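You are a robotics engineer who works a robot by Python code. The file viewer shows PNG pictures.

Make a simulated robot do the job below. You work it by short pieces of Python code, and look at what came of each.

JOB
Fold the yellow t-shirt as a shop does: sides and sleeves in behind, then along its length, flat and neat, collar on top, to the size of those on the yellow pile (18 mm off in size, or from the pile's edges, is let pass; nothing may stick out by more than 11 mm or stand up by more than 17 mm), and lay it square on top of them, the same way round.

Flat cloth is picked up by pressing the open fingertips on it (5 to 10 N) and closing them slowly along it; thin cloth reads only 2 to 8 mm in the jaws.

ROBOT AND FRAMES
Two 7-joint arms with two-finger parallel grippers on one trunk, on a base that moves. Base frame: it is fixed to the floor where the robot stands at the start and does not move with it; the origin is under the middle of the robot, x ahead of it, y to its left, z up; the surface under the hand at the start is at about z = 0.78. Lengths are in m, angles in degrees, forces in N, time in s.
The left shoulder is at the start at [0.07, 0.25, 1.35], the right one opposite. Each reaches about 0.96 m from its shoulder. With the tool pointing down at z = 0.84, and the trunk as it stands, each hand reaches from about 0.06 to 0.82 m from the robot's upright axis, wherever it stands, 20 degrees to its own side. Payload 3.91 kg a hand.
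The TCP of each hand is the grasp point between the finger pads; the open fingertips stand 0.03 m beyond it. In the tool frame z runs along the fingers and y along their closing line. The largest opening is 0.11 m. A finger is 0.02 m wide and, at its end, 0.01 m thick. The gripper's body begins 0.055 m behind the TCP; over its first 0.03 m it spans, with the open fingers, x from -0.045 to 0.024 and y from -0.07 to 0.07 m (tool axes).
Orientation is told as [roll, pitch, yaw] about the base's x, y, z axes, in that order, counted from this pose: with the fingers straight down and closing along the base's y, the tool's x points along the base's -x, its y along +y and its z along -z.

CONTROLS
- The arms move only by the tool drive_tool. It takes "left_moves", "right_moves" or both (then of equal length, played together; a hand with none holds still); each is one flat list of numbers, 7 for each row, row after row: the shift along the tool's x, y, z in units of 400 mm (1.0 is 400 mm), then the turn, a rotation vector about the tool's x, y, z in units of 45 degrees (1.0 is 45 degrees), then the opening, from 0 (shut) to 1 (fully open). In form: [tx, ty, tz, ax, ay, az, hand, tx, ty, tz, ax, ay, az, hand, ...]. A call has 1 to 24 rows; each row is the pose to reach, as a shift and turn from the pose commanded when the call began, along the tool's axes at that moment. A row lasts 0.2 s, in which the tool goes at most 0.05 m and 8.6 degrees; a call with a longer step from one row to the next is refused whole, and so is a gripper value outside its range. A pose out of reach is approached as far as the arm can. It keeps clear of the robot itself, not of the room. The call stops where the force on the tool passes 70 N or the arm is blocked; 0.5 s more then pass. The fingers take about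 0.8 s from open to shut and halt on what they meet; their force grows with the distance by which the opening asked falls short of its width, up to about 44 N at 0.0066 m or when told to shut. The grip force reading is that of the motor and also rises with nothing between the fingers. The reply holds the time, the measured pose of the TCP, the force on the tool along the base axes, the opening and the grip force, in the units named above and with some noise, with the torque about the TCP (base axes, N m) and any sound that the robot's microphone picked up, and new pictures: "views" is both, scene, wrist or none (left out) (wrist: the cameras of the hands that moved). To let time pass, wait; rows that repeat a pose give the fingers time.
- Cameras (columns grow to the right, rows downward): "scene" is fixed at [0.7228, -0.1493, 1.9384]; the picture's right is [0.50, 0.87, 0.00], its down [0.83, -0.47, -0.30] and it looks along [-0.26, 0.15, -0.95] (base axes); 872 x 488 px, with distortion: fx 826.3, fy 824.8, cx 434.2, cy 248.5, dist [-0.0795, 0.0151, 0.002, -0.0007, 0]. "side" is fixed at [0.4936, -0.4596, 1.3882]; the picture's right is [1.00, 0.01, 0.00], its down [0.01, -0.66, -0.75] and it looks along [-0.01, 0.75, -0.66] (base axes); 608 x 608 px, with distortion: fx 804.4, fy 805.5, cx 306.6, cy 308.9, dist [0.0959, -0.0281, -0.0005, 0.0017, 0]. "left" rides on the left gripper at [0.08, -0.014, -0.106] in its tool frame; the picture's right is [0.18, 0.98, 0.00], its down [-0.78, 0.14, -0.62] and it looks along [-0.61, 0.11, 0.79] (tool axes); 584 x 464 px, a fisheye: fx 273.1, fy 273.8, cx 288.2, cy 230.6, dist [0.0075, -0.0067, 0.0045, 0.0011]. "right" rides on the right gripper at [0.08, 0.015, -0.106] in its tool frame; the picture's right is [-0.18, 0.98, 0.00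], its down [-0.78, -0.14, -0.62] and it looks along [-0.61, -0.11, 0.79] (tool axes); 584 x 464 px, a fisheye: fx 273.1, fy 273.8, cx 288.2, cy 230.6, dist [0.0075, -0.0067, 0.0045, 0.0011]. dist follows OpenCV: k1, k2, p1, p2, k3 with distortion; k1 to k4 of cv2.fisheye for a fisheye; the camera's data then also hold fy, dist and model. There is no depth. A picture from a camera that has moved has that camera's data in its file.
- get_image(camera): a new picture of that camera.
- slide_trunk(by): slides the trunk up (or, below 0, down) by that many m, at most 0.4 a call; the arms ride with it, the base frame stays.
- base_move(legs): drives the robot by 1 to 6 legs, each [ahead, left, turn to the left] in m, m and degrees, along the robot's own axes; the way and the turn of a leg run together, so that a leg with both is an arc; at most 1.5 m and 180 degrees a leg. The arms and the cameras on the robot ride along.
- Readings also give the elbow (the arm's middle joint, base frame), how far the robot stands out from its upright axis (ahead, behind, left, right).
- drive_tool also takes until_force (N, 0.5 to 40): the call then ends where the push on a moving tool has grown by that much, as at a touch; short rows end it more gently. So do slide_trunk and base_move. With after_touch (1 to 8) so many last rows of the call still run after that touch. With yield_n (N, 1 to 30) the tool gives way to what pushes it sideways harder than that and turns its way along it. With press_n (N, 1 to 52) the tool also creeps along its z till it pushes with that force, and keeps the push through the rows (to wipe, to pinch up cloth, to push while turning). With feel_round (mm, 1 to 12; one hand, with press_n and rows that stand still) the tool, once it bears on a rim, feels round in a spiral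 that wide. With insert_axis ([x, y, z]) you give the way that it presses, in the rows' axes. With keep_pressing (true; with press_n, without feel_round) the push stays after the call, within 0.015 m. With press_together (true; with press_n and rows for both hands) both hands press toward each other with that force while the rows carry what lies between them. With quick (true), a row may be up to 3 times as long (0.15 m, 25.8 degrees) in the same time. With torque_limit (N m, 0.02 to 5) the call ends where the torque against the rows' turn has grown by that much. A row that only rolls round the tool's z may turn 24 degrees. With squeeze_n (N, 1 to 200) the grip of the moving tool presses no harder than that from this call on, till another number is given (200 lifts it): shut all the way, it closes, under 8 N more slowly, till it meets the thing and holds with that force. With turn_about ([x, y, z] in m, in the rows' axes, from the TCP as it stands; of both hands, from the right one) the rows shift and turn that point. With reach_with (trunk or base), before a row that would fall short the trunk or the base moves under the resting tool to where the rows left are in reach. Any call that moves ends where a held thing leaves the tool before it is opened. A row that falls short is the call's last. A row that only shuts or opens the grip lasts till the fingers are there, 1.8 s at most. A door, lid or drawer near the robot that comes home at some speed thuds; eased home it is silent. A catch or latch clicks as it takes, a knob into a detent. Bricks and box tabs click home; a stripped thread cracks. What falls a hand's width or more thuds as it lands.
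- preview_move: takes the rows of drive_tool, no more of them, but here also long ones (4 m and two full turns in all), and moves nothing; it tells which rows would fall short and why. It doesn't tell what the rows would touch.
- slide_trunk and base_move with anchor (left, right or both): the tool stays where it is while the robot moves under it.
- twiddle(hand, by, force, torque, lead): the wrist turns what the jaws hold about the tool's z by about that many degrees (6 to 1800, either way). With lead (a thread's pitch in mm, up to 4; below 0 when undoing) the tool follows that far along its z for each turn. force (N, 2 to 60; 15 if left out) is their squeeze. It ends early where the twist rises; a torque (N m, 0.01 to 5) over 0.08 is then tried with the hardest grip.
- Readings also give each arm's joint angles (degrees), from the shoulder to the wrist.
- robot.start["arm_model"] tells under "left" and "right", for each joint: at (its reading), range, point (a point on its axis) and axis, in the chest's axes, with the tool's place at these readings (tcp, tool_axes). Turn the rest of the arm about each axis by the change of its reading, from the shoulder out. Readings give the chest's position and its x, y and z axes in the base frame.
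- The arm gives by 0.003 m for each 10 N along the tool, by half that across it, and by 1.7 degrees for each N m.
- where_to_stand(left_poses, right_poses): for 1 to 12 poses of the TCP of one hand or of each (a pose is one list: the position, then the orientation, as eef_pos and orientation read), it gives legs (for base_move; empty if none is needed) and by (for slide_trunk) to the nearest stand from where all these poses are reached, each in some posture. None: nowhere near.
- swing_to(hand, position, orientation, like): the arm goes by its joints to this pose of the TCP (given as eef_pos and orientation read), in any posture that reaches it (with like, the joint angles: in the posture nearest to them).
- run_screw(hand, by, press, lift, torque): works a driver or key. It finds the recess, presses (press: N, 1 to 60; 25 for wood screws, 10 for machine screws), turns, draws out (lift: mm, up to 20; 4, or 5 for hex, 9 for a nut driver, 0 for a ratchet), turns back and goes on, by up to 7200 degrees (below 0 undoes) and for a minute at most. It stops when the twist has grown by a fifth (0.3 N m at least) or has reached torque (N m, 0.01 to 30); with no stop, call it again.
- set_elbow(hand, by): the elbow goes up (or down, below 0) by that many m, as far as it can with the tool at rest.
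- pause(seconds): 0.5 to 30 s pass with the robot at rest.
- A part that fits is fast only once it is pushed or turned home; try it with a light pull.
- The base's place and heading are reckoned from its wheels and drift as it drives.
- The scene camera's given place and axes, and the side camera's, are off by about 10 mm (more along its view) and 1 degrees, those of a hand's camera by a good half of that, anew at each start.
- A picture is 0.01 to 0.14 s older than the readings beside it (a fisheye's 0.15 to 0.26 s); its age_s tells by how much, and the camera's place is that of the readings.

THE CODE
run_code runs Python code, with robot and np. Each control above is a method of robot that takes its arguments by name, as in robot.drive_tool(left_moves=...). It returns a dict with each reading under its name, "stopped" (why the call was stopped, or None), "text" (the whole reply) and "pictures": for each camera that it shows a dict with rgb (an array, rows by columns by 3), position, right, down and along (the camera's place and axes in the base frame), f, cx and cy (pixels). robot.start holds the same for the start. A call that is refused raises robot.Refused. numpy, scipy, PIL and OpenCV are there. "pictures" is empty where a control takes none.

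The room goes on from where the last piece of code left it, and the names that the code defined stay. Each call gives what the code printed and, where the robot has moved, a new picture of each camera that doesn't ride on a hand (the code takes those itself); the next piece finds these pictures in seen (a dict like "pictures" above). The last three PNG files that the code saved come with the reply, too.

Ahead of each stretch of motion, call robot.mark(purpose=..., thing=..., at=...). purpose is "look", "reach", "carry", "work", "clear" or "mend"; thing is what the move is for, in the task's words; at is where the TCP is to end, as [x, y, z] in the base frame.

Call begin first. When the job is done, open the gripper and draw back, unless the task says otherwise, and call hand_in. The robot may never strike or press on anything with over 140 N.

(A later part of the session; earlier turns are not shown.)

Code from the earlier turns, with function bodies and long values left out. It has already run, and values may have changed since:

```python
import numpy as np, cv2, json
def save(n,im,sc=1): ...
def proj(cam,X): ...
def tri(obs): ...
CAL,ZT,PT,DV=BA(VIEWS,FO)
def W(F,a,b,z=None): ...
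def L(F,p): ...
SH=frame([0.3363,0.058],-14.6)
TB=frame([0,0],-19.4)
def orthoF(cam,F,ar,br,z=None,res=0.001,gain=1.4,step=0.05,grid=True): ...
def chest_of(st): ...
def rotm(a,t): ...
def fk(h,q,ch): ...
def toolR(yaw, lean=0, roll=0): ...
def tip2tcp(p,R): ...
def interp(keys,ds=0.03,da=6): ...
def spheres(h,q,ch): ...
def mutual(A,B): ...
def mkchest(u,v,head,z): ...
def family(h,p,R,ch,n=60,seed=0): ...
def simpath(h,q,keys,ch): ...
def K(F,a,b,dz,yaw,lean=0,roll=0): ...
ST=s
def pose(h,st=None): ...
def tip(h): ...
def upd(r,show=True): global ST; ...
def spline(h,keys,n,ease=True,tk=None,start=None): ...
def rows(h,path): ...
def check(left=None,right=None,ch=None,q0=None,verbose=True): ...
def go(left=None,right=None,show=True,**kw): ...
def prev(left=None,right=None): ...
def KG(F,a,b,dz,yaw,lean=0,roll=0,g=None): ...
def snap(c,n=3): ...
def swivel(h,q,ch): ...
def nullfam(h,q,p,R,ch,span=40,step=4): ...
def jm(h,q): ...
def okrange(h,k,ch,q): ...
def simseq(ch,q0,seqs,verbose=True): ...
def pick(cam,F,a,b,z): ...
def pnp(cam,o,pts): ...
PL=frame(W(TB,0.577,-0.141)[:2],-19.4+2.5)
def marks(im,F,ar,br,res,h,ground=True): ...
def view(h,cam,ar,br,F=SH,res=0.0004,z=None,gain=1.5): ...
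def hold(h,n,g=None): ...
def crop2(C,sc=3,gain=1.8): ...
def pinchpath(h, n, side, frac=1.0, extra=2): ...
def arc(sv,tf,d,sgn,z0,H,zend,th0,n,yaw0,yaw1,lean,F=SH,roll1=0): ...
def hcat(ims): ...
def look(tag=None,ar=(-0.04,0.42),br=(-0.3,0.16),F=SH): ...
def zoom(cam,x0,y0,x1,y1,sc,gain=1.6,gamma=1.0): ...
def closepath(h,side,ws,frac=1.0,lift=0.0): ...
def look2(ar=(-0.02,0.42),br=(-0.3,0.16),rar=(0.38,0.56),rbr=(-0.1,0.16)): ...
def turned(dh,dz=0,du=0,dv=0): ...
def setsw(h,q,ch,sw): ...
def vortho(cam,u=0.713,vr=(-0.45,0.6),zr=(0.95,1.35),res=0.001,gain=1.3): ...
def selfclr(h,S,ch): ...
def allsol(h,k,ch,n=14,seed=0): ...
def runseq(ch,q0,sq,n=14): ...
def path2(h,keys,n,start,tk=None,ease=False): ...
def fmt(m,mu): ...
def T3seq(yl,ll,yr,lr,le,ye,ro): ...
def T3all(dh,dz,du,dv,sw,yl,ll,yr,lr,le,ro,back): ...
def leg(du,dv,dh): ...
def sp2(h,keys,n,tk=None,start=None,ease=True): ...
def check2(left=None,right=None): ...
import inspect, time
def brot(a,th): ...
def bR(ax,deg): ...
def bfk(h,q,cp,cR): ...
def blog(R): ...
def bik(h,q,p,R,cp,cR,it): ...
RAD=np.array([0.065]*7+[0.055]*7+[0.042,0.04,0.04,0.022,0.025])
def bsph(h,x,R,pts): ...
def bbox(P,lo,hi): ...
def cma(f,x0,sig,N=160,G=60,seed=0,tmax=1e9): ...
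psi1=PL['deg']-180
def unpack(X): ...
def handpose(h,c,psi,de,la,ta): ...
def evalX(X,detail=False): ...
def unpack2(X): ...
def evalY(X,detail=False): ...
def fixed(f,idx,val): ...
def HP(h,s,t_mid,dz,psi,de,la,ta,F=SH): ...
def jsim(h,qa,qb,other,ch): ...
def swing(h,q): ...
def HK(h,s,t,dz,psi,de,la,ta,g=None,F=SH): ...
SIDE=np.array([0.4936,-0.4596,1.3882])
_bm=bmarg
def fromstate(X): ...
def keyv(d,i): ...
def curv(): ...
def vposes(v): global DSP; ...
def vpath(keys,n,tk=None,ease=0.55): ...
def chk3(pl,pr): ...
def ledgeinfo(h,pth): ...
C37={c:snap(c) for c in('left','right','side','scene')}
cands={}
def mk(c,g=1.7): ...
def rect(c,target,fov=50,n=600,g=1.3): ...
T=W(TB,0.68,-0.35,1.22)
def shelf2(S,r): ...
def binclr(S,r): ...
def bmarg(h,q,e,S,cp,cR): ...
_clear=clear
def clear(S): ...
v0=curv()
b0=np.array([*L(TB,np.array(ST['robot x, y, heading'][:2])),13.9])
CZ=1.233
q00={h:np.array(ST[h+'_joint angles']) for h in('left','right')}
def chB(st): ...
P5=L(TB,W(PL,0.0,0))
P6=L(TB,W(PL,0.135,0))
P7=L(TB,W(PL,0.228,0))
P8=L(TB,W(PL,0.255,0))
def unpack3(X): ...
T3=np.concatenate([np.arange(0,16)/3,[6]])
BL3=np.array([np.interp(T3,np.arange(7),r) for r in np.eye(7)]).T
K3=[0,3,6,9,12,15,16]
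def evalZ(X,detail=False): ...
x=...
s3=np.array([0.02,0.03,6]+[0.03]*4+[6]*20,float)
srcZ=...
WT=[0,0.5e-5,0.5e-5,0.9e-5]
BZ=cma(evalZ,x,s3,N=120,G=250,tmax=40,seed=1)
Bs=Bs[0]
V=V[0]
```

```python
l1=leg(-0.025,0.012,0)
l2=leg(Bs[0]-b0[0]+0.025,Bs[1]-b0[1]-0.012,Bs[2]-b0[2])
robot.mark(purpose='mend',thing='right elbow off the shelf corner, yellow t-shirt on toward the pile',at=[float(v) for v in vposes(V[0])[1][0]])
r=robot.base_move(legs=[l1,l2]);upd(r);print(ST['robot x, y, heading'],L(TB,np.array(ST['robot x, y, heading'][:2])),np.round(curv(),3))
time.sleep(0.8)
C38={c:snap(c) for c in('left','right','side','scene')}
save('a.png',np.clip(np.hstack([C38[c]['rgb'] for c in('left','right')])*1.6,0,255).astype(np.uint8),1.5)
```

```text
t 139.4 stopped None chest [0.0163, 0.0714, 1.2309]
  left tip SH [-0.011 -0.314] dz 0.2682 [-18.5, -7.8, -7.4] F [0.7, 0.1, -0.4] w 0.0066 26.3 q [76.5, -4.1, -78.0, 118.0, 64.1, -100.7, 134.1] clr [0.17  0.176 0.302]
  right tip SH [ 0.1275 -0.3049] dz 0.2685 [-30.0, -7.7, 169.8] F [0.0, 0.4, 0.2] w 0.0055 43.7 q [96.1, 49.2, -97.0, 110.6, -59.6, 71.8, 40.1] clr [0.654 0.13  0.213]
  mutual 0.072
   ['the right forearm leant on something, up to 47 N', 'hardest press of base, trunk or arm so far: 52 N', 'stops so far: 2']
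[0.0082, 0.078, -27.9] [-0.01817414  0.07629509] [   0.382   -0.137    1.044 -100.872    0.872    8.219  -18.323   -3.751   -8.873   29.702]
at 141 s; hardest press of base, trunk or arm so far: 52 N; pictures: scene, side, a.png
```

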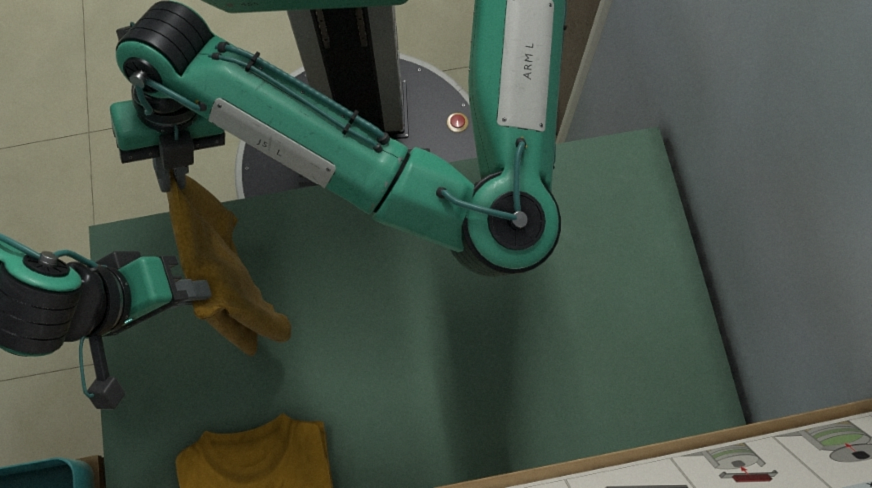

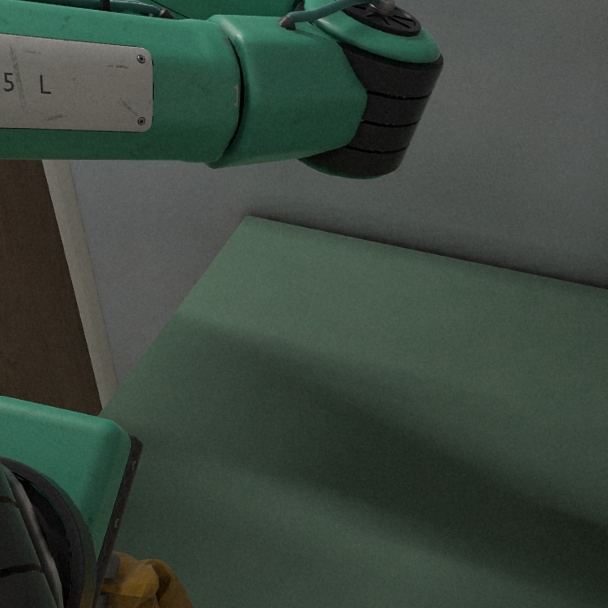

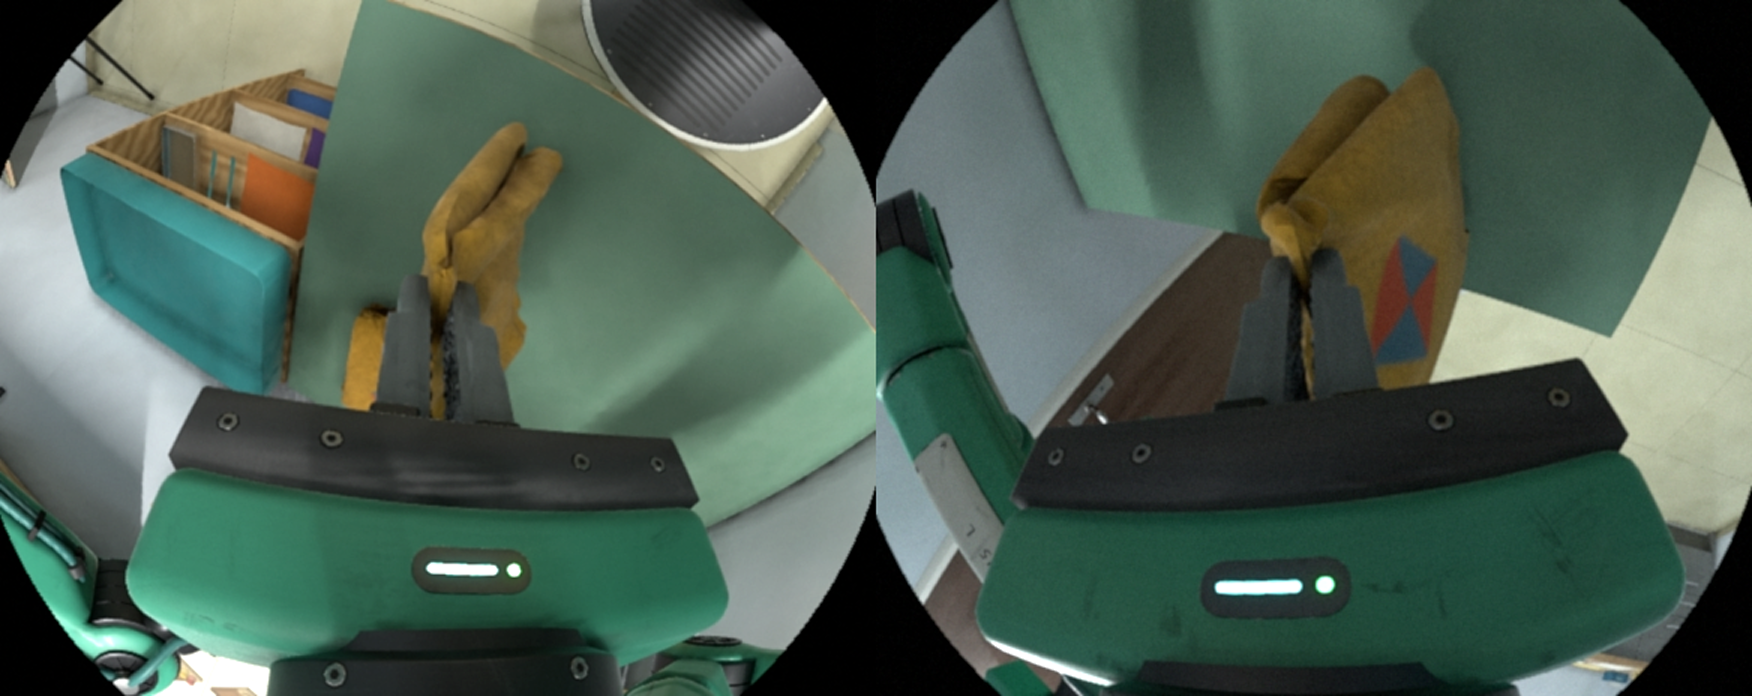

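```python
def overlay(c,g=1.6,k=3,box=None):
    im=np.clip(c['rgb']*g,0,255).astype(np.uint8);x0_,x1_,y0_,y1_=box or (0,im.shape[1],0,im.shape[0])
    im=cv2.resize(im[y0_:y1_,x0_:x1_],None,fx=k,fy=k,interpolation=cv2.INTER_CUBIC)
    def ln(P,col,closed=True):
        uv=proj(c,np.array(P));cv2.polylines(im,[((uv+0.5-[x0_,y0_])*k-0.5).round().astype(np.int32)],closed,col,1)
    for h in('left','right'):
        p,R=pose(h);w=ST[h+'_grip_width']
        for sg in(-1,1): ln([p+R@np.array([x,sg*(w/2+y),0.03]) for x,y in[(-.01,0),(.01,0),(.01,.01),(-.01,.01)]],(255,0,255))
    return im
C38={c:snap(c) for c in('left','right','side','scene')}
save('a.png',overlay(C38['scene'],box=(80,340,130,440),k=4))
# table edges through the hand cameras: odometry check
save('b.png',np.hstack([orthoF(C38[c],TB,(0.18,0.72),(-0.42,0.0),z=ZT,res=0.0007,step=0.02) for c in('left','right','scene')]))
print(np.round(curv(),3),ST['left_joint angles'],ST['right_joint angles'])
```

```text
[   0.382   -0.137    1.044 -100.872    0.872    8.219  -18.323   -3.751   -8.873   29.702] [76.5, -4.1, -78.0, 118.0, 64.1, -100.7, 134.1] [96.1, 49.2, -97.0, 110.6, -59.6, 71.8, 40.1]
at 141 s; hardest press of base, trunk or arm so far: 52 N; pictures: a.png, b.png
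```

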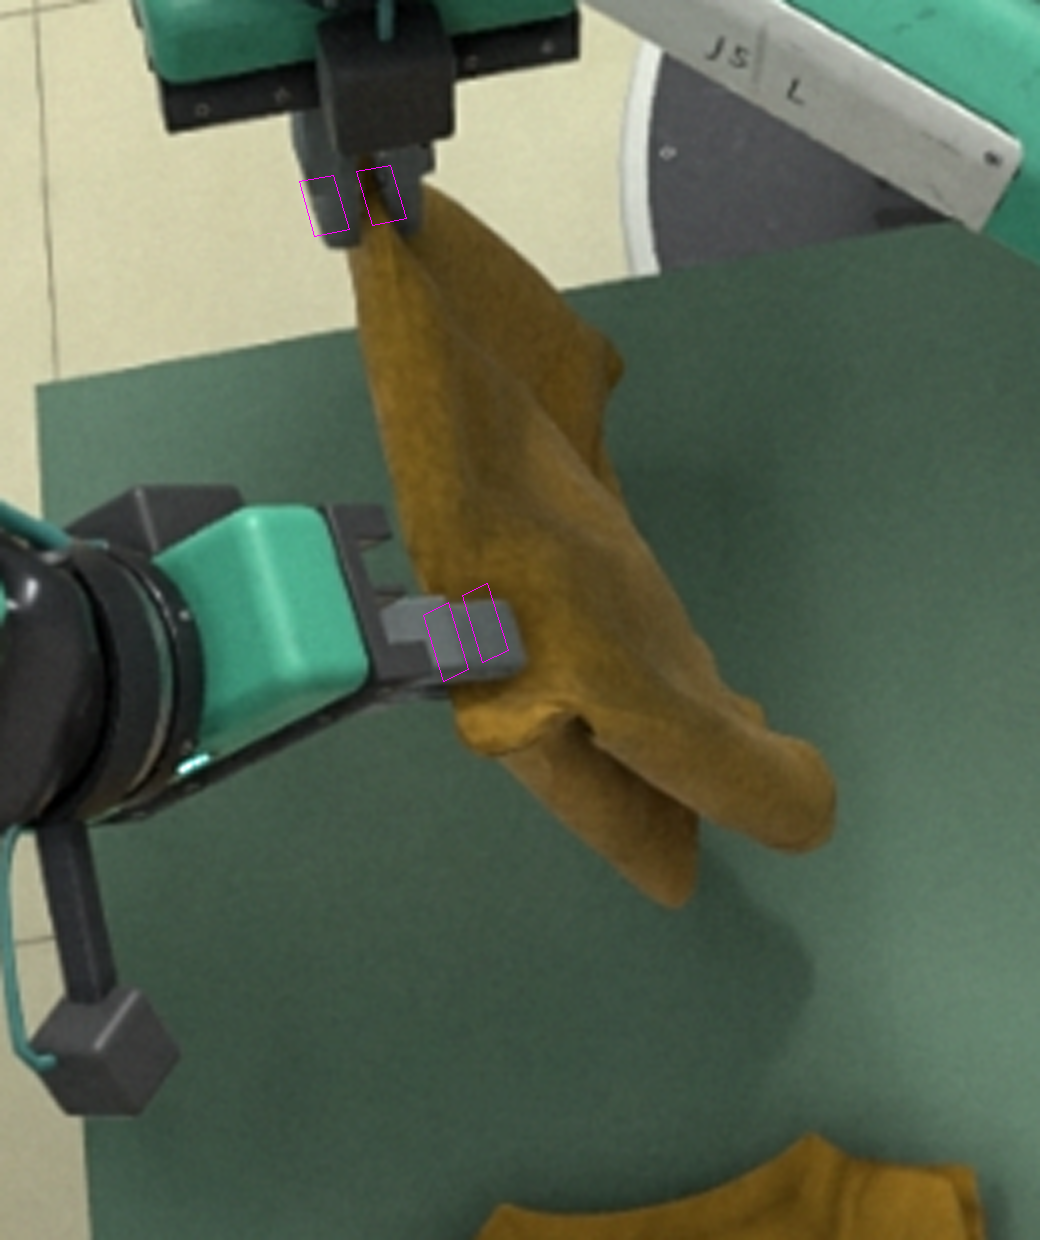

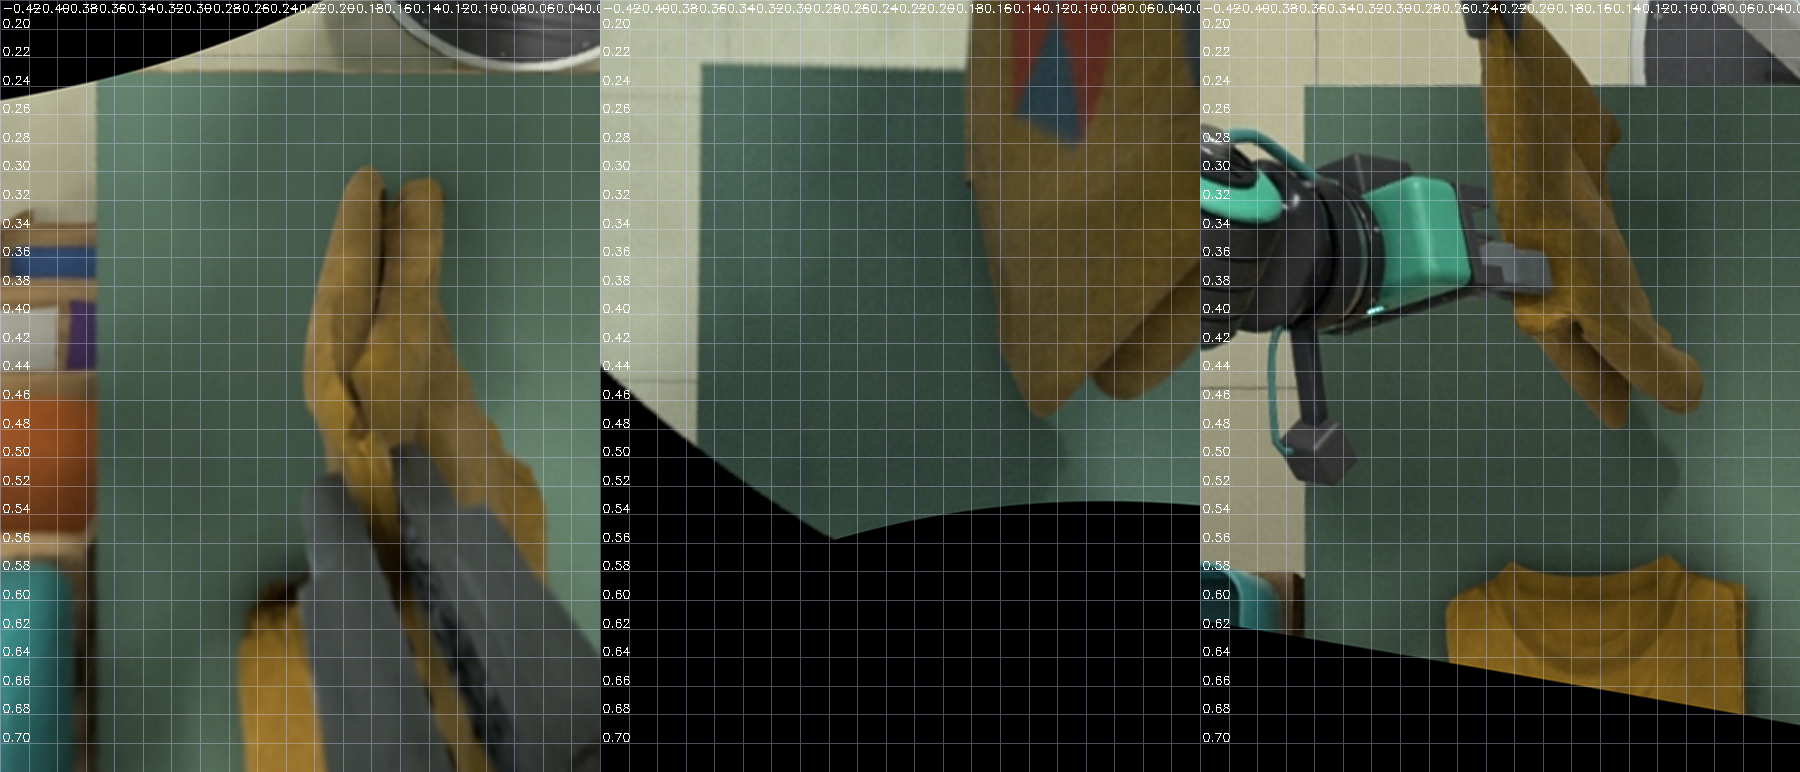

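```python
import copy
TBw=copy.deepcopy(TB);PLw=copy.deepcopy(PL);SHw=copy.deepcopy(SH)
off=0.008*TB['e1']+0.005*TB['e2']
TB['o']=TB['o']-off;PL['o']=PL['o']-off;SH['o']=SH['o']-off
SIDE=SIDE-np.append(off,0)
v0=curv();q00={h:np.array(ST[h+'_joint angles']) for h in('left','right')};chN=chest_of(ST);print(np.round(v0,3))
def PLv(s,t=0.0): return L(TB,W(PL,s,t))
KEYS=[(-0.035,1.062),(0.045,1.012),(0.12,0.93),(0.228,0.835),(0.255,0.835)]
def unpack4(X):
    N=len(X);V=np.zeros((N,8,10));V[:]=v0
    V[:,1:3,:2]=X[:,:4].reshape(N,2,2);V[:,1:3,2]=[1.055,1.062];V[:,1,3]=v0[3]*0.63+psi1*0.37;V[:,2,3]=v0[3]*0.27+psi1*0.73;V[:,3:,3]=psi1
    for i,(s,z) in enumerate(KEYS):V[:,3+i,:3]=[*PLv(s),z]
    V[:,1:7,[5,6,8,9]]=X[:,4:28].reshape(N,6,4);V[:,7,4:]=V[:,6,4:]
    return V
T4=np.concatenate([np.arange(0,19)/3,[7]]);BL4=np.array([np.interp(T4,np.arange(8),r) for r in np.eye(8)]).T;K4=[0,3,6,9,12,15,18,19]
def eval4(X,detail=False):
    V=unpack4(X);N=len(X);U=np.einsum('tk,nkj->ntj',BL4,V);cp=np.tile(chN[0],(N,1));cR=np.tile(chN[1],(N,1,1));M={};S={};Q={};pen=0
    for h,o in(('left',4),('right',7)):
        P,R=handpose(h,U[...,:3],U[...,3],U[...,o],U[...,o+1],U[...,o+2]);q=np.tile(q00[h],(N,1));M[h]=[];S[h]=[];Q[h]=[]
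        for i in range(len(T4)):
            qn,e,x,Rx,pts=bik(h,q,P[:,i],R[:,i],cp,cR,2);pen=pen+0.5e-6*((qn-q)**2).sum(1);q=qn
            s=bsph(h,x,Rx,pts);S[h].append(s);m=bmarg(h,q,e,s,cp,cR)
            if i==19:m=m+0.012
            M[h].append(m);Q[h].append(q)
        dl=V[:,:7,o+1]-(11 if h=='left' else -14);ta=V[:,:7,o+2]
        pen=pen+WT[1]*(dl**2).mean(1)+WT[2]*dl[:,-1]**2+0.2e-5*(ta**2).mean(1)+WT[3]*ta[:,-1]**2+2e-6*((np.diff(dl,axis=1)**2).sum(1)+(np.diff(ta,axis=1)**2).sum(1))
    mu=np.stack([(np.linalg.norm(a[:,3:,None]-b[:,None,3:],axis=3)-RAD[3:,None]-RAD[None,3:]).min((1,2)) for a,b in zip(S['left'],S['right'])],1)
    A=np.concatenate([np.stack(M[h],1).reshape(N,-1) for h in M]+[mu-0.025],1)
    sc=np.minimum(A.min(1),0.015)+0.15*np.minimum(A,0).sum(1)
    far=V[:,1:3,0]+0.105*np.abs(np.sin(np.radians(V[:,1:3,3]+19.4)))
    pen=pen+0.03*(np.diff(V[:,:4,:2],axis=1)**2).sum((1,2))+np.maximum(far-0.555,0).sum(1)*0.5+3e-6*((V[:,3:7,6]-V[:,3:7,9])**2).mean(1)
    if detail:
        print('score %.4f min %.4f pen %.4f'%((sc-pen)[0],A.min(),pen[0]));print(np.round(V[0],3));print(' mut',np.round(mu[0,K4],3))
        for h in M:
            print(' ',h,'marg(err,j,el,wall,ledge,tab,self,sh2)',np.round(np.stack(M[h],1)[0].min(0),3))
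            for i in range(8):print('     q%d'%i,np.round(Q[h][K4[i]][0]),np.round(M[h][K4[i]][0][[4,7]],3))
    return sc-pen
WT=[0,0.5e-5,0.5e-5,1.0e-5]
x=np.array([0.42,-0.138,0.48,-0.14, 13,-7,-9,30, 19,8,-13,35, 20,22,-18,38, 20,35,-20,45, 16,46,-16,48, 17,30,-5,33],float)
B4=cma(eval4,x,np.array([0.02]*4+[5]*24,float),N=120,G=220,tmax=40,seed=1);eval4(B4[1][None],True);V4=unpack4(B4[1][None])[0]
```

```text
[   0.39    -0.132    1.044 -100.872    0.872    8.219  -18.323   -3.751   -8.873   29.702]
score -0.0161 min 0.0150 pen 0.0311
[[   0.39    -0.132    1.044 -100.872    0.872    8.219  -18.323   -3.751   -8.873   29.702]
 [   0.429   -0.144    1.055 -136.402    0.872   12.902   -7.125   -3.751   -9.81    24.459]
 [   0.482   -0.148    1.062 -170.972    0.872   17.827    4.391   -3.751  -11.522   22.571]
 [   0.542   -0.143    1.062 -196.9      0.872   20.601   16.154   -3.751  -12.876   22.7  ]
 [   0.622   -0.139    1.012 -196.9      0.872   19.666   26.389   -3.751  -11.437   30.114]
 [   0.697   -0.136    0.93  -196.9      0.872   19.794   39.313   -3.751   -9.309   40.231]
 [   0.805   -0.131    0.835 -196.9      0.872   19.387   30.325   -3.751    1.171   33.602]
 [   0.832   -0.13     0.835 -196.9      0.872   19.387   30.325   -3.751    1.171   33.602]]
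 mut [0.072 0.081 0.093 0.097 0.091 0.086 0.066 0.066]
  left marg(err,j,el,wall,ledge,tab,self,sh2) [0.058 0.023 0.083 0.071 0.015 0.074 0.015 0.232]
     q0 [  76.   -4.  -78.  118.   64. -100.  133.] [0.147 0.308]
     q1 [ 82.   3. -78. 115.  74. -97.  92.] [0.131 0.293]
     q2 [ 86.  11. -80. 112.  74. -91.  46.] [0.124 0.266]
     q3 [ 86.  19. -82. 107.  70. -80.   7.] [0.109 0.239]
     q4 [ 84.  19. -87.  99.  57. -73.   2.] [0.049 0.232]
     q5 [ 77.  17. -94.  90.  38. -61.   2.] [0.031 0.236]
     q6 [ 73.   8. -94.  55.  59. -44. -24.] [0.015 0.235]
     q7 [ 73.   5. -93.  46.  64. -42. -32.] [0.018 0.248]
  right marg(err,j,el,wall,ledge,tab,self,sh2) [0.059 0.03  0.092 0.61  0.015 0.071 0.054 0.015]
     q0 [ 96.  49. -97. 110. -59.  72.  39.] [0.098 0.092]
     q1 [ 102.   56. -102.  113.  -68.   65.   72.] [0.118 0.053]
     q2 [ 107.   59. -106.  116.  -80.   60.  109.] [0.139 0.079]
     q3 [ 109.   55. -109.  116.  -92.   59.  142.] [0.115 0.083]
     q4 [ 102.   48. -111.  106. -104.   49.  145.] [0.05  0.066]
     q5 [  91.   41. -112.   95. -126.   38.  156.] [0.027 0.042]
     q6 [  83.   19. -115.   58. -110.   39.  141.] [0.015 0.015]
     q7 [  82.   14. -113.   49. -104.   38.  133.] [0.015 0.028]
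at 141 s; hardest press of base, trunk or arm so far: 52 N; pictures: none, as the robot has not moved
```

```python
pl,pr=vpath([V4[1],V4[2],V4[3]],18,tk=[0,0.36,0.69,1],ease=0.45);chk3(pl,pr)
a={};a['left_moves']=rows('left',pl);a['right_moves']=rows('right',pr);txt=robot.preview_move(**a)['text'];print(txt)
ch=chest_of(ST);Qr,E=simpath('right',ST['right_joint angles'],[k[:2] for k in pr],ch)
print('right elbow path',np.round([[*L(TB,fk('right',q,ch)[2][3]),fk('right',q,ch)[2][3][2]] for q in Qr[::4]],3))
if 'every row' in txt and min(clear(spheres('right',q,ch))[1] for q in Qr)>0.06:
    robot.mark(purpose='carry',thing='folded yellow t-shirt, turned over onto the yellow pile',at=[float(v) for v in vposes(V4[6])[1][0]])
    go(pl,pr)
    time.sleep(1.0)
    C39={c:snap(c) for c in('left','right','scene')}
    save('a.png',np.clip(np.hstack([C39[c]['rgb'] for c in('left','right')])*1.6,0,255).astype(np.uint8),1.6)
    save('b.png',overlay(C39['scene'],box=(80,420,260,488),k=4))
    print(np.round(curv(),3),np.round([L(PL,tip(h)) for h in('left','right')],4))
```

```text
left step 0.018 7.8 err 0.000 wall/ledge/table [0.114 0.129 0.304] q [ 86.  19. -82. 107.  70. -80.   7.]
right step 0.010 7.2 err 0.000 wall/ledge/table [0.655 0.092 0.195] q [ 108.   55. -108.  116.  -92.   59.  142.]
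mutual 0.073
   left jm 15 el 106 self 0.024 dq 9
   right jm 27 el 110 self 0.063 dq 7
   side cam 0.139
every row is in reach
right elbow path [[ 0.253 -0.508  1.258]
 [ 0.227 -0.524  1.27 ]
 [ 0.2   -0.537  1.282]
 [ 0.192 -0.539  1.292]
 [ 0.207 -0.53   1.3  ]]
t 145.7 stopped None chest [0.0168, 0.0715, 1.2308]
  left tip SH [ 0.2201 -0.2589] dz 0.2860 [17.4, -19.6, -111.9] F [0.2, -0.4, -0.4] w 0.0064 25.7 q [87.1, 18.7, -82.2, 107.7, 70.0, -79.8, 8.3] clr [0.113 0.134 0.32 ]
  right tip SH [ 0.2148 -0.3943] dz 0.2871 [-23.3, -12.0, 74.3] F [0.3, -0.1, -0.9] w 0.0053 44.6 q [108.0, 55.7, -106.9, 117.1, -92.9, 59.7, 143.3] clr [0.659 0.128 0.2  ]
  mutual 0.094
   ["left joints allow a turn about the tool's z of: [180.0, -190.0]", "right joints allow a turn about the tool's z of: [30.0, -310.0]", 'hardest press of base, trunk or arm so far: 52 N', 'stops so far: 2']
[   0.542   -0.141    1.062 -196.839    0.941   20.464   16.363   -3.977  -13.031   22.762] [[-0.0351  0.0695]
 [-0.0349 -0.0661]]
at 146 s; hardest press of base, trunk or arm so far: 52 N; pictures: scene, side, a.png, b.png
```

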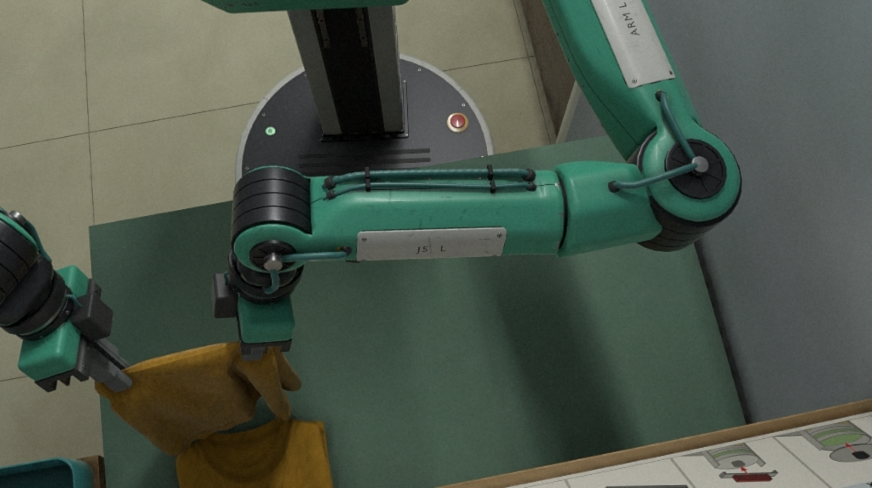

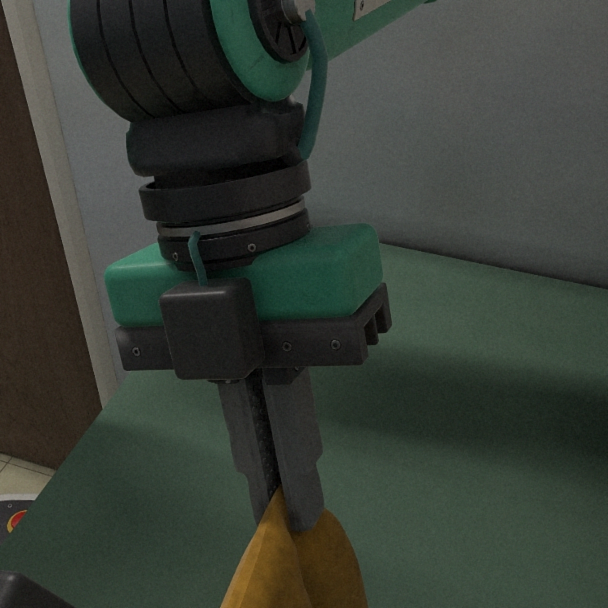

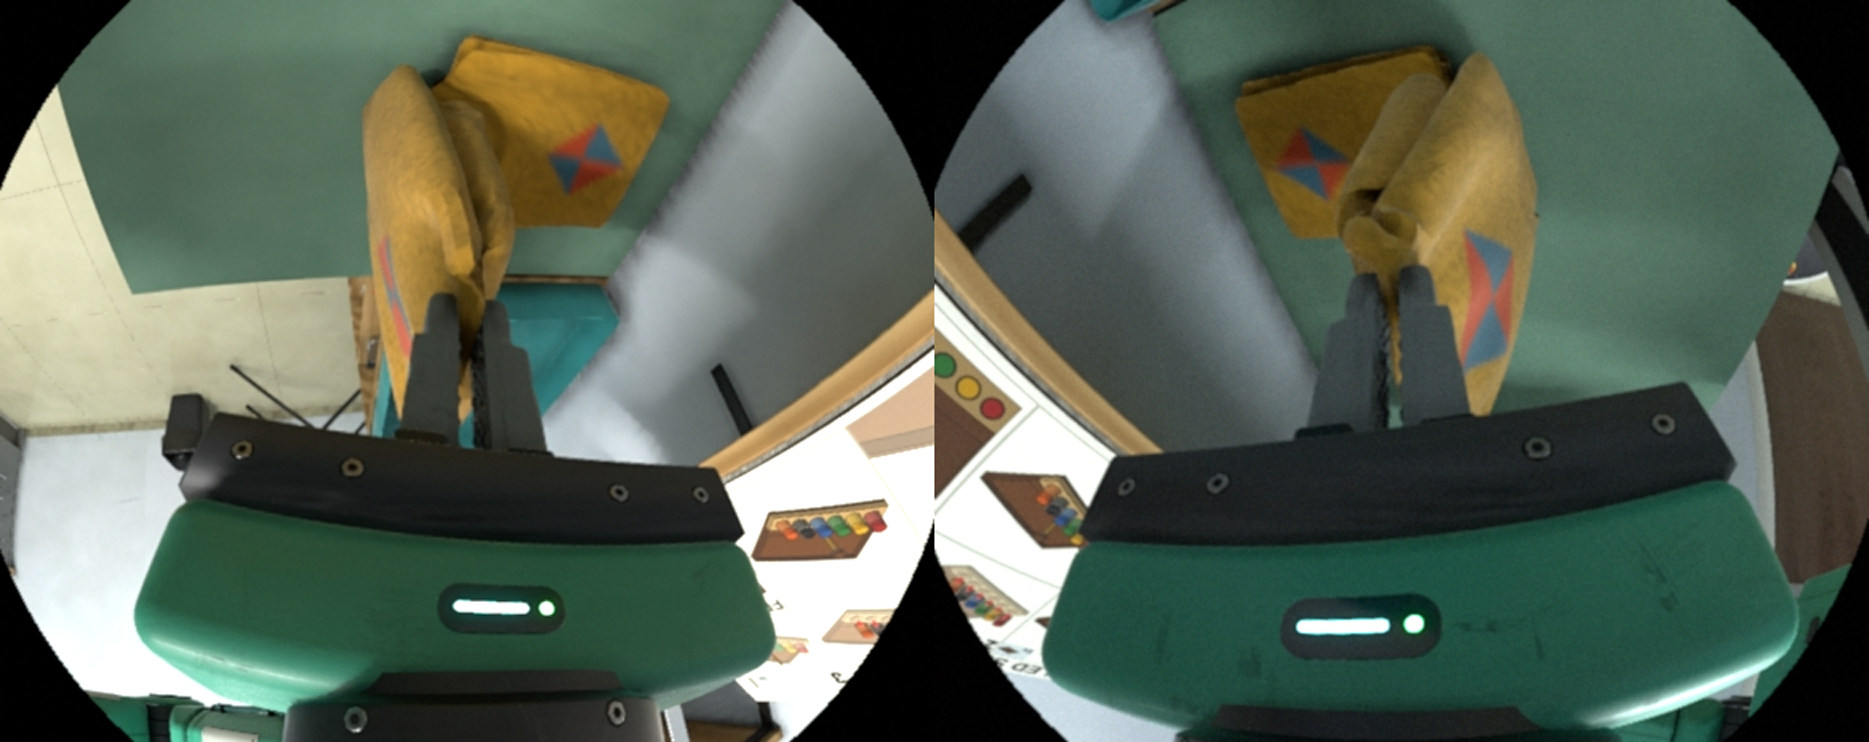

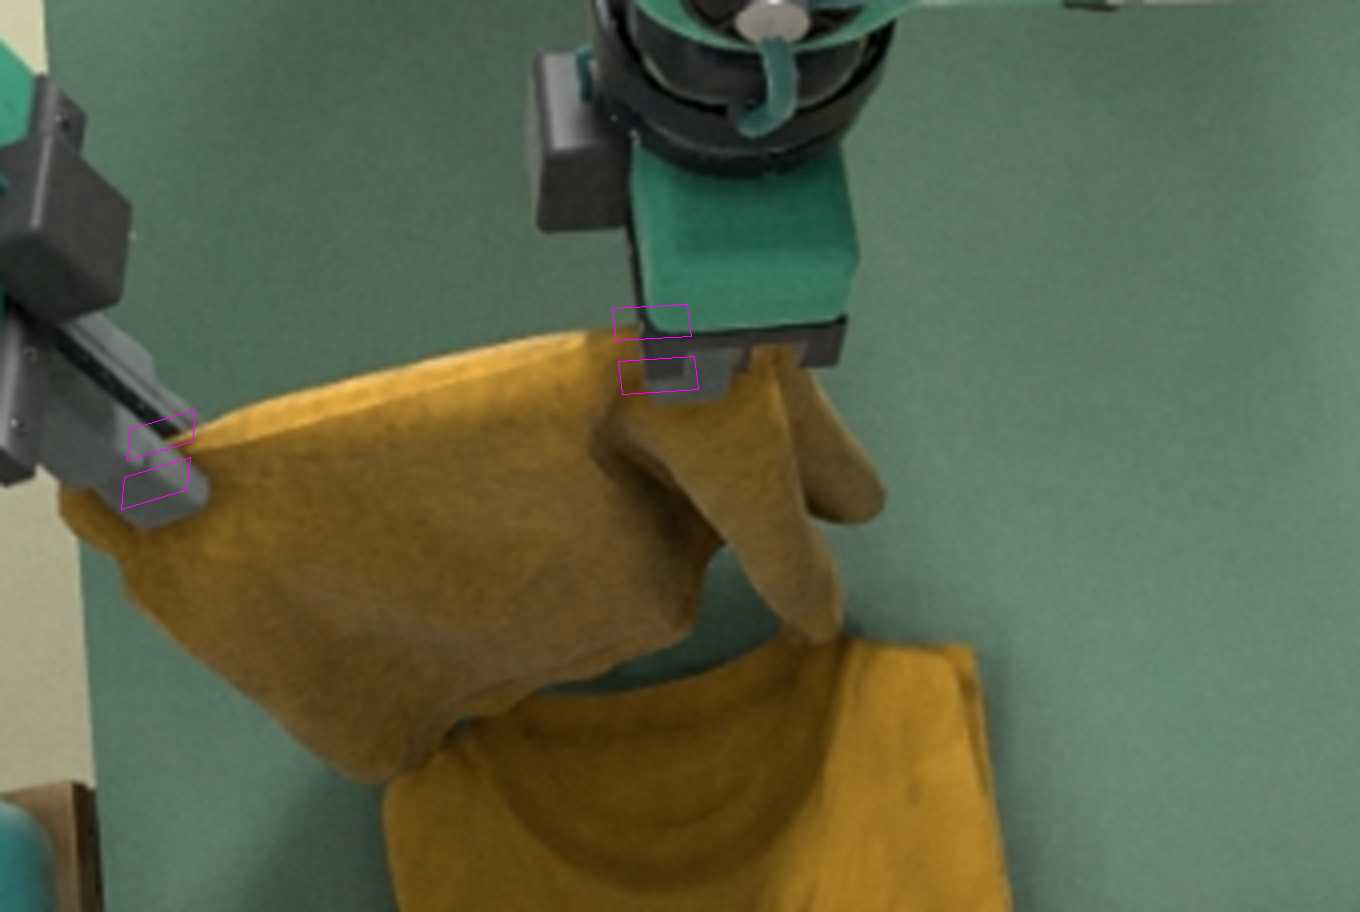

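```python
def told(c):
    c=dict(c);c['position']=np.array(c['position'])-np.append(0.006*TB['e1']+0.005*TB['e2'],0);return c
sc=told(C39['scene'])
for nm,a,b in(('L shoulder',(sc,(299,386)),(C39['left'],(255,43))),('L hem',(sc,(286,419)),(C39['left'],(284,63))),('R hem',(sc,(172.5,455)),(C39['right'],(310,48)))):
    try:
        P=tri([a,b]) if len(inspect.signature(tri).parameters)==1 else tri(*a,*b)
        P0_=P[0] if isinstance(P,tuple) else P;print(nm,np.round(L(PL,P0_),3),round(float(P0_[2]),3),P[1:] if isinstance(P,tuple) else '')
    except Exception as e: print(nm,e)
ar=(-0.08,0.3);br=(-0.15,0.15)
save('a.png',np.hstack([orthoF(c,PL,ar,br,z=0.81,res=0.0005,step=0.02,gain=1.7) for c in(C39['left'],C39['right'],sc)]))
save('b.png',np.clip(np.hstack([C39['left']['rgb'][20:260,200:360],C39['right']['rgb'][20:260,230:390]])*1.9,0,255).astype(np.uint8),4.5)
```

```text
L shoulder [-0.025  0.085] 0.848 ([array([-2. , -0.8]), array([ 1.5, -1.9])],)
L hem [0.013 0.06 ] 0.847 ([array([-2. , -0.8]), array([ 1.4, -1.7])],)
R hem [ 0.02  -0.087] 0.837 ([array([ 3.7, -5.8]), array([-6.2, -3.4])],)
at 146 s; hardest press of base, trunk or arm so far: 52 N; pictures: a.png, b.png
```

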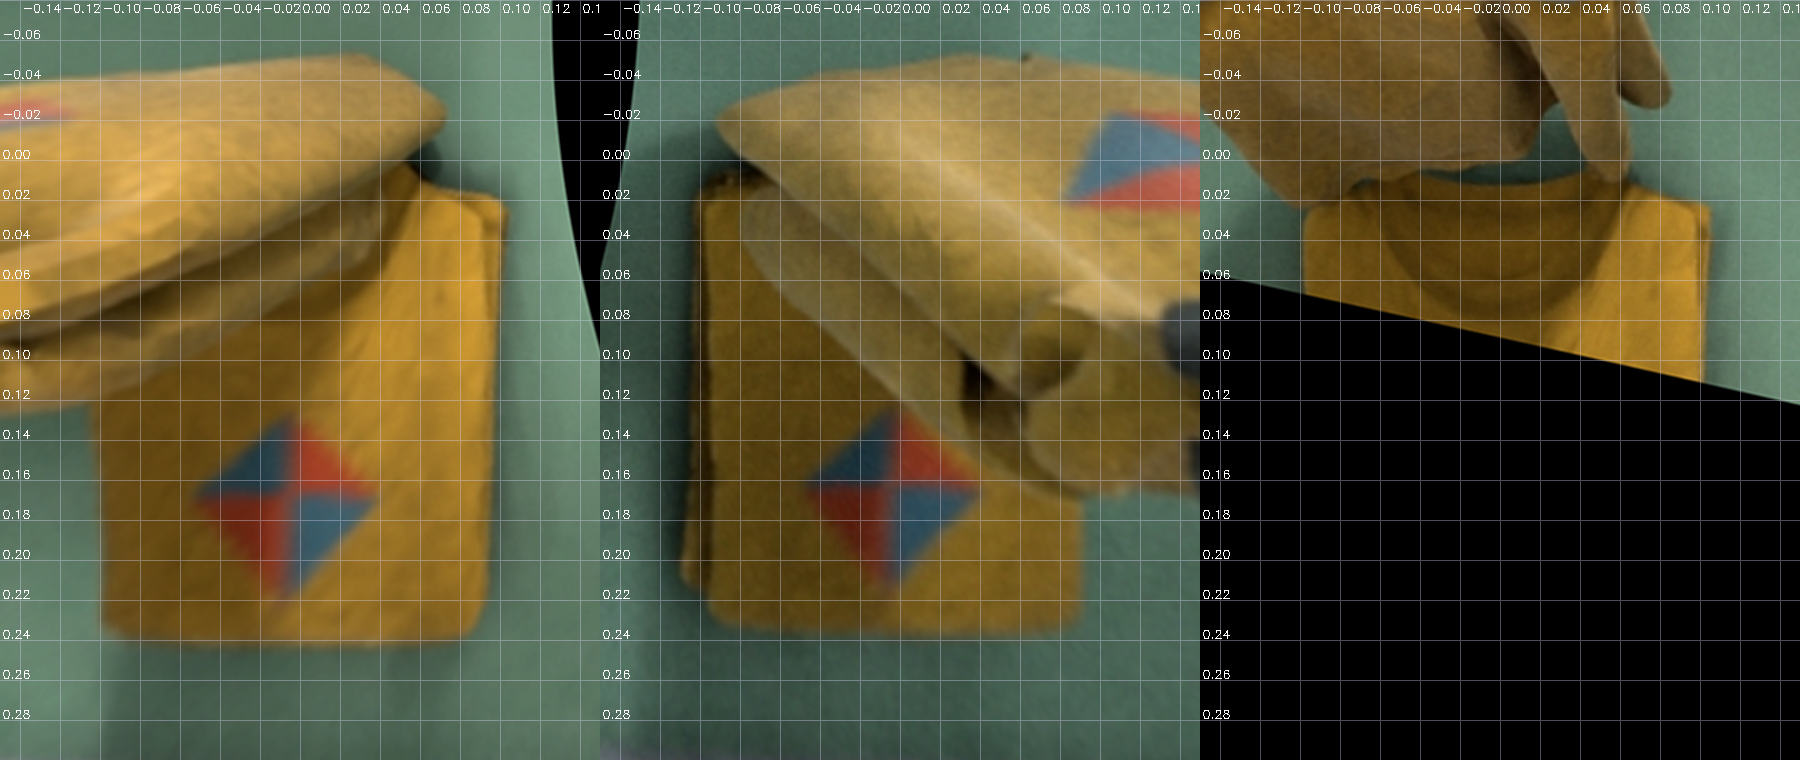

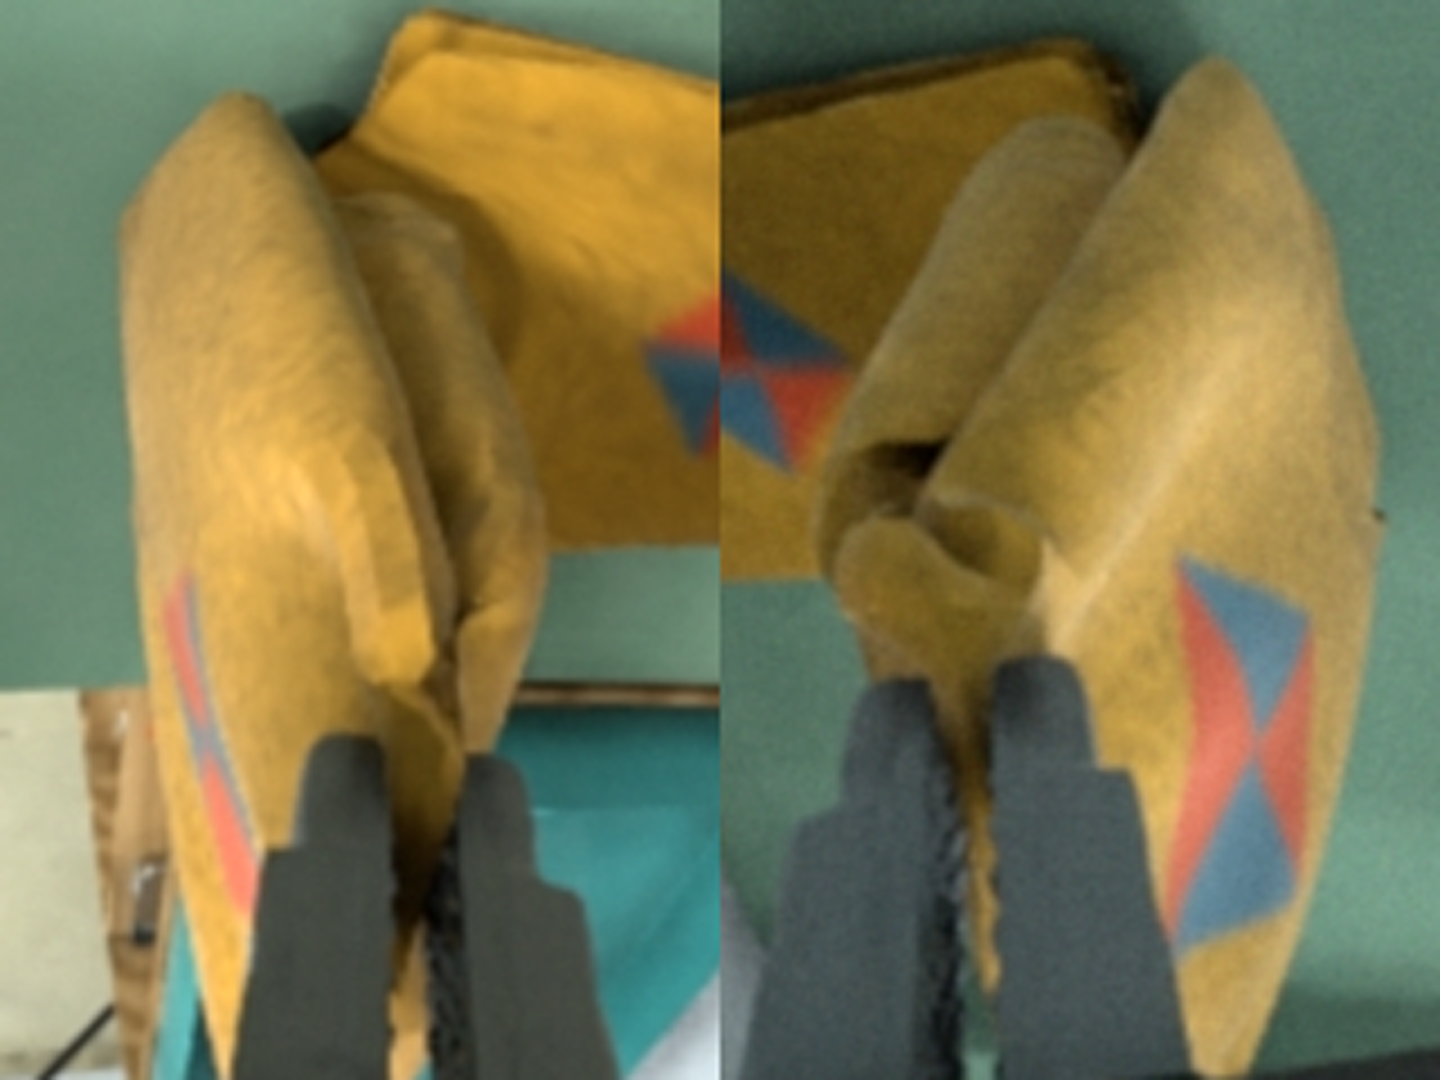

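```python
v0=curv();q00={h:np.array(ST[h+'_joint angles']) for h in('left','right')};chN=chest_of(ST);DSP=0.143
KEYS=[(-0.035,1.055),(0.01,1.035),(0.06,0.985),(0.125,0.915),(0.222,0.835),(0.25,0.835)]
def unpack5(X):
    N=len(X);V=np.zeros((N,7,10));V[:]=v0;V[:,1:,3]=psi1
    for i,(s,z) in enumerate(KEYS):V[:,1+i,:3]=[*PLv(s,0.002),z]
    V[:,1:6,[5,6,8,9]]=X.reshape(N,5,4);V[:,6,4:]=V[:,5,4:]
    return V
T5=np.concatenate([np.arange(0,16)/3,[6]]);BL5=np.array([np.interp(T5,np.arange(7),r) for r in np.eye(7)]).T;K5=[0,3,6,9,12,15,16]
def eval5(X,detail=False):
    V=unpack5(X);N=len(X);U=np.einsum('tk,nkj->ntj',BL5,V);cp=np.tile(chN[0],(N,1));cR=np.tile(chN[1],(N,1,1));M={};S={};Q={};pen=0
    for h,o in(('left',4),('right',7)):
        P,R=handpose(h,U[...,:3],U[...,3],U[...,o],U[...,o+1],U[...,o+2]);q=np.tile(q00[h],(N,1));M[h]=[];S[h]=[];Q[h]=[]
        for i in range(len(T5)):
            q,e,x,Rx,pts=bik(h,q,P[:,i],R[:,i],cp,cR,2)
            s=bsph(h,x,Rx,pts);S[h].append(s);m=bmarg(h,q,e,s,cp,cR)
            if i==16:m=m+0.012
            if i==0:m=m+0.02
            M[h].append(m);Q[h].append(q)
        dl=V[:,1:6,o+1]-(4 if h=='left' else -7);ta=V[:,:6,o+2]
        pen=pen+(dl**2*np.array([3,3,3,2,1.2])*1e-5).sum(1)+0.4e-5*(ta**2).mean(1)+0.6e-5*ta[:,-1]**2+2e-6*((np.diff(dl,axis=1)**2).sum(1)+(np.diff(ta,axis=1)**2).sum(1))
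    mu=np.stack([(np.linalg.norm(a[:,3:,None]-b[:,None,3:],axis=3)-RAD[3:,None]-RAD[None,3:]).min((1,2)) for a,b in zip(S['left'],S['right'])],1)
    A=np.concatenate([np.stack(M[h],1).reshape(N,-1) for h in M]+[mu-0.02],1)
    sc=np.minimum(A.min(1),0.012)+0.15*np.minimum(A,0).sum(1);pen=pen+3e-6*((V[:,1:6,6]-V[:,1:6,9])**2).mean(1)
    if detail:
        print('score %.4f min %.4f pen %.4f'%((sc-pen)[0],A.min(),pen[0]));print(np.round(V[0],3));print(' mut',np.round(mu[0,K5],3))
        for h in M:
            print(' ',h,'marg(err,j,el,wall,ledge,tab,self,sh2)',np.round(np.stack(M[h],1)[0].min(0),3))
            for i in range(7):print('     q%d'%i,np.round(Q[h][K5[i]][0]),np.round(M[h][K5[i]][0][[4,6,7]],3))
    return sc-pen
x=np.array([5,16,-8,22, 5,22,-8,25, 5,30,-8,32, 6,42,-8,42, 10,36,-3,35],float)
B5=cma(eval5,x,np.full(20,5.),N=100,G=160,tmax=30,seed=1);eval5(B5[1][None],True);V5=unpack5(B5[1][None])[0]
```

```text
score -0.0131 min 0.0074 pen 0.0205
[[   0.542   -0.141    1.062 -196.839    0.941   20.464   16.363   -3.977  -13.031   22.762]
 [   0.542   -0.141    1.055 -196.9      0.941   12.509   24.354   -3.977   -6.94    18.608]
 [   0.587   -0.139    1.035 -196.9      0.941    9.128   25.651   -3.977   -7.042   19.252]
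 [   0.637   -0.136    0.985 -196.9      0.941    4.333   25.718   -3.977   -6.975   24.302]
 [   0.702   -0.134    0.915 -196.9      0.941    4.16    34.456   -3.977   -6.554   36.691]
 [   0.799   -0.129    0.835 -196.9      0.941    5.195   29.407   -3.977   -1.911   30.282]
 [   0.827   -0.128    0.835 -196.9      0.941    5.195   29.407   -3.977   -1.911   30.282]]
 mut [0.101 0.075 0.069 0.058 0.056 0.049 0.049]
  left marg(err,j,el,wall,ledge,tab,self,sh2) [0.059 0.046 0.062 0.079 0.007 0.078 0.007 0.209]
     q0 [ 87.  19. -82. 107.  70. -80.   8.] [0.129 0.036 0.263]
     q1 [ 90.  15. -87. 108.  65. -86.  12.] [0.124 0.008 0.234]
     q2 [ 90.  14. -90. 100.  63. -85.   8.] [0.083 0.008 0.218]
     q3 [ 87.  11. -93.  90.  61. -82.   3.] [0.033 0.01  0.213]
     q4 [ 82.   9. -99.  80.  49. -73.   2.] [0.031 0.027 0.211]
     q5 [ 75.   1. -98.  49.  57. -58. -18.] [0.007 0.046 0.212]
     q6 [ 75.  -3. -97.  39.  60. -55. -26.] [0.008 0.051 0.225]
  right marg(err,j,el,wall,ledge,tab,self,sh2) [0.059 0.037 0.088 0.619 0.007 0.067 0.042 0.007]
     q0 [ 108.   56. -107.  116.  -93.   60.  142.] [0.135 0.073 0.102]
     q1 [ 109.   51. -109.  114.  -92.   66.  146.] [0.107 0.042 0.086]
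     q2 [ 106.   47. -109.  107.  -93.   63.  143.] [0.063 0.048 0.063]
     q3 [ 100.   43. -111.  100. -101.   54.  143.] [0.024 0.06  0.053]
     q4 [  91.   38. -112.   92. -122.   41.  154.] [0.031 0.075 0.039]
     q5 [  83.   20. -113.   57. -103.   40.  133.] [0.007 0.081 0.007]
     q6 [  81.   15. -110.   47.  -97.   40.  124.] [0.008 0.085 0.021]
at 146 s; hardest press of base, trunk or arm so far: 52 N; pictures: none, as the robot has not moved
```

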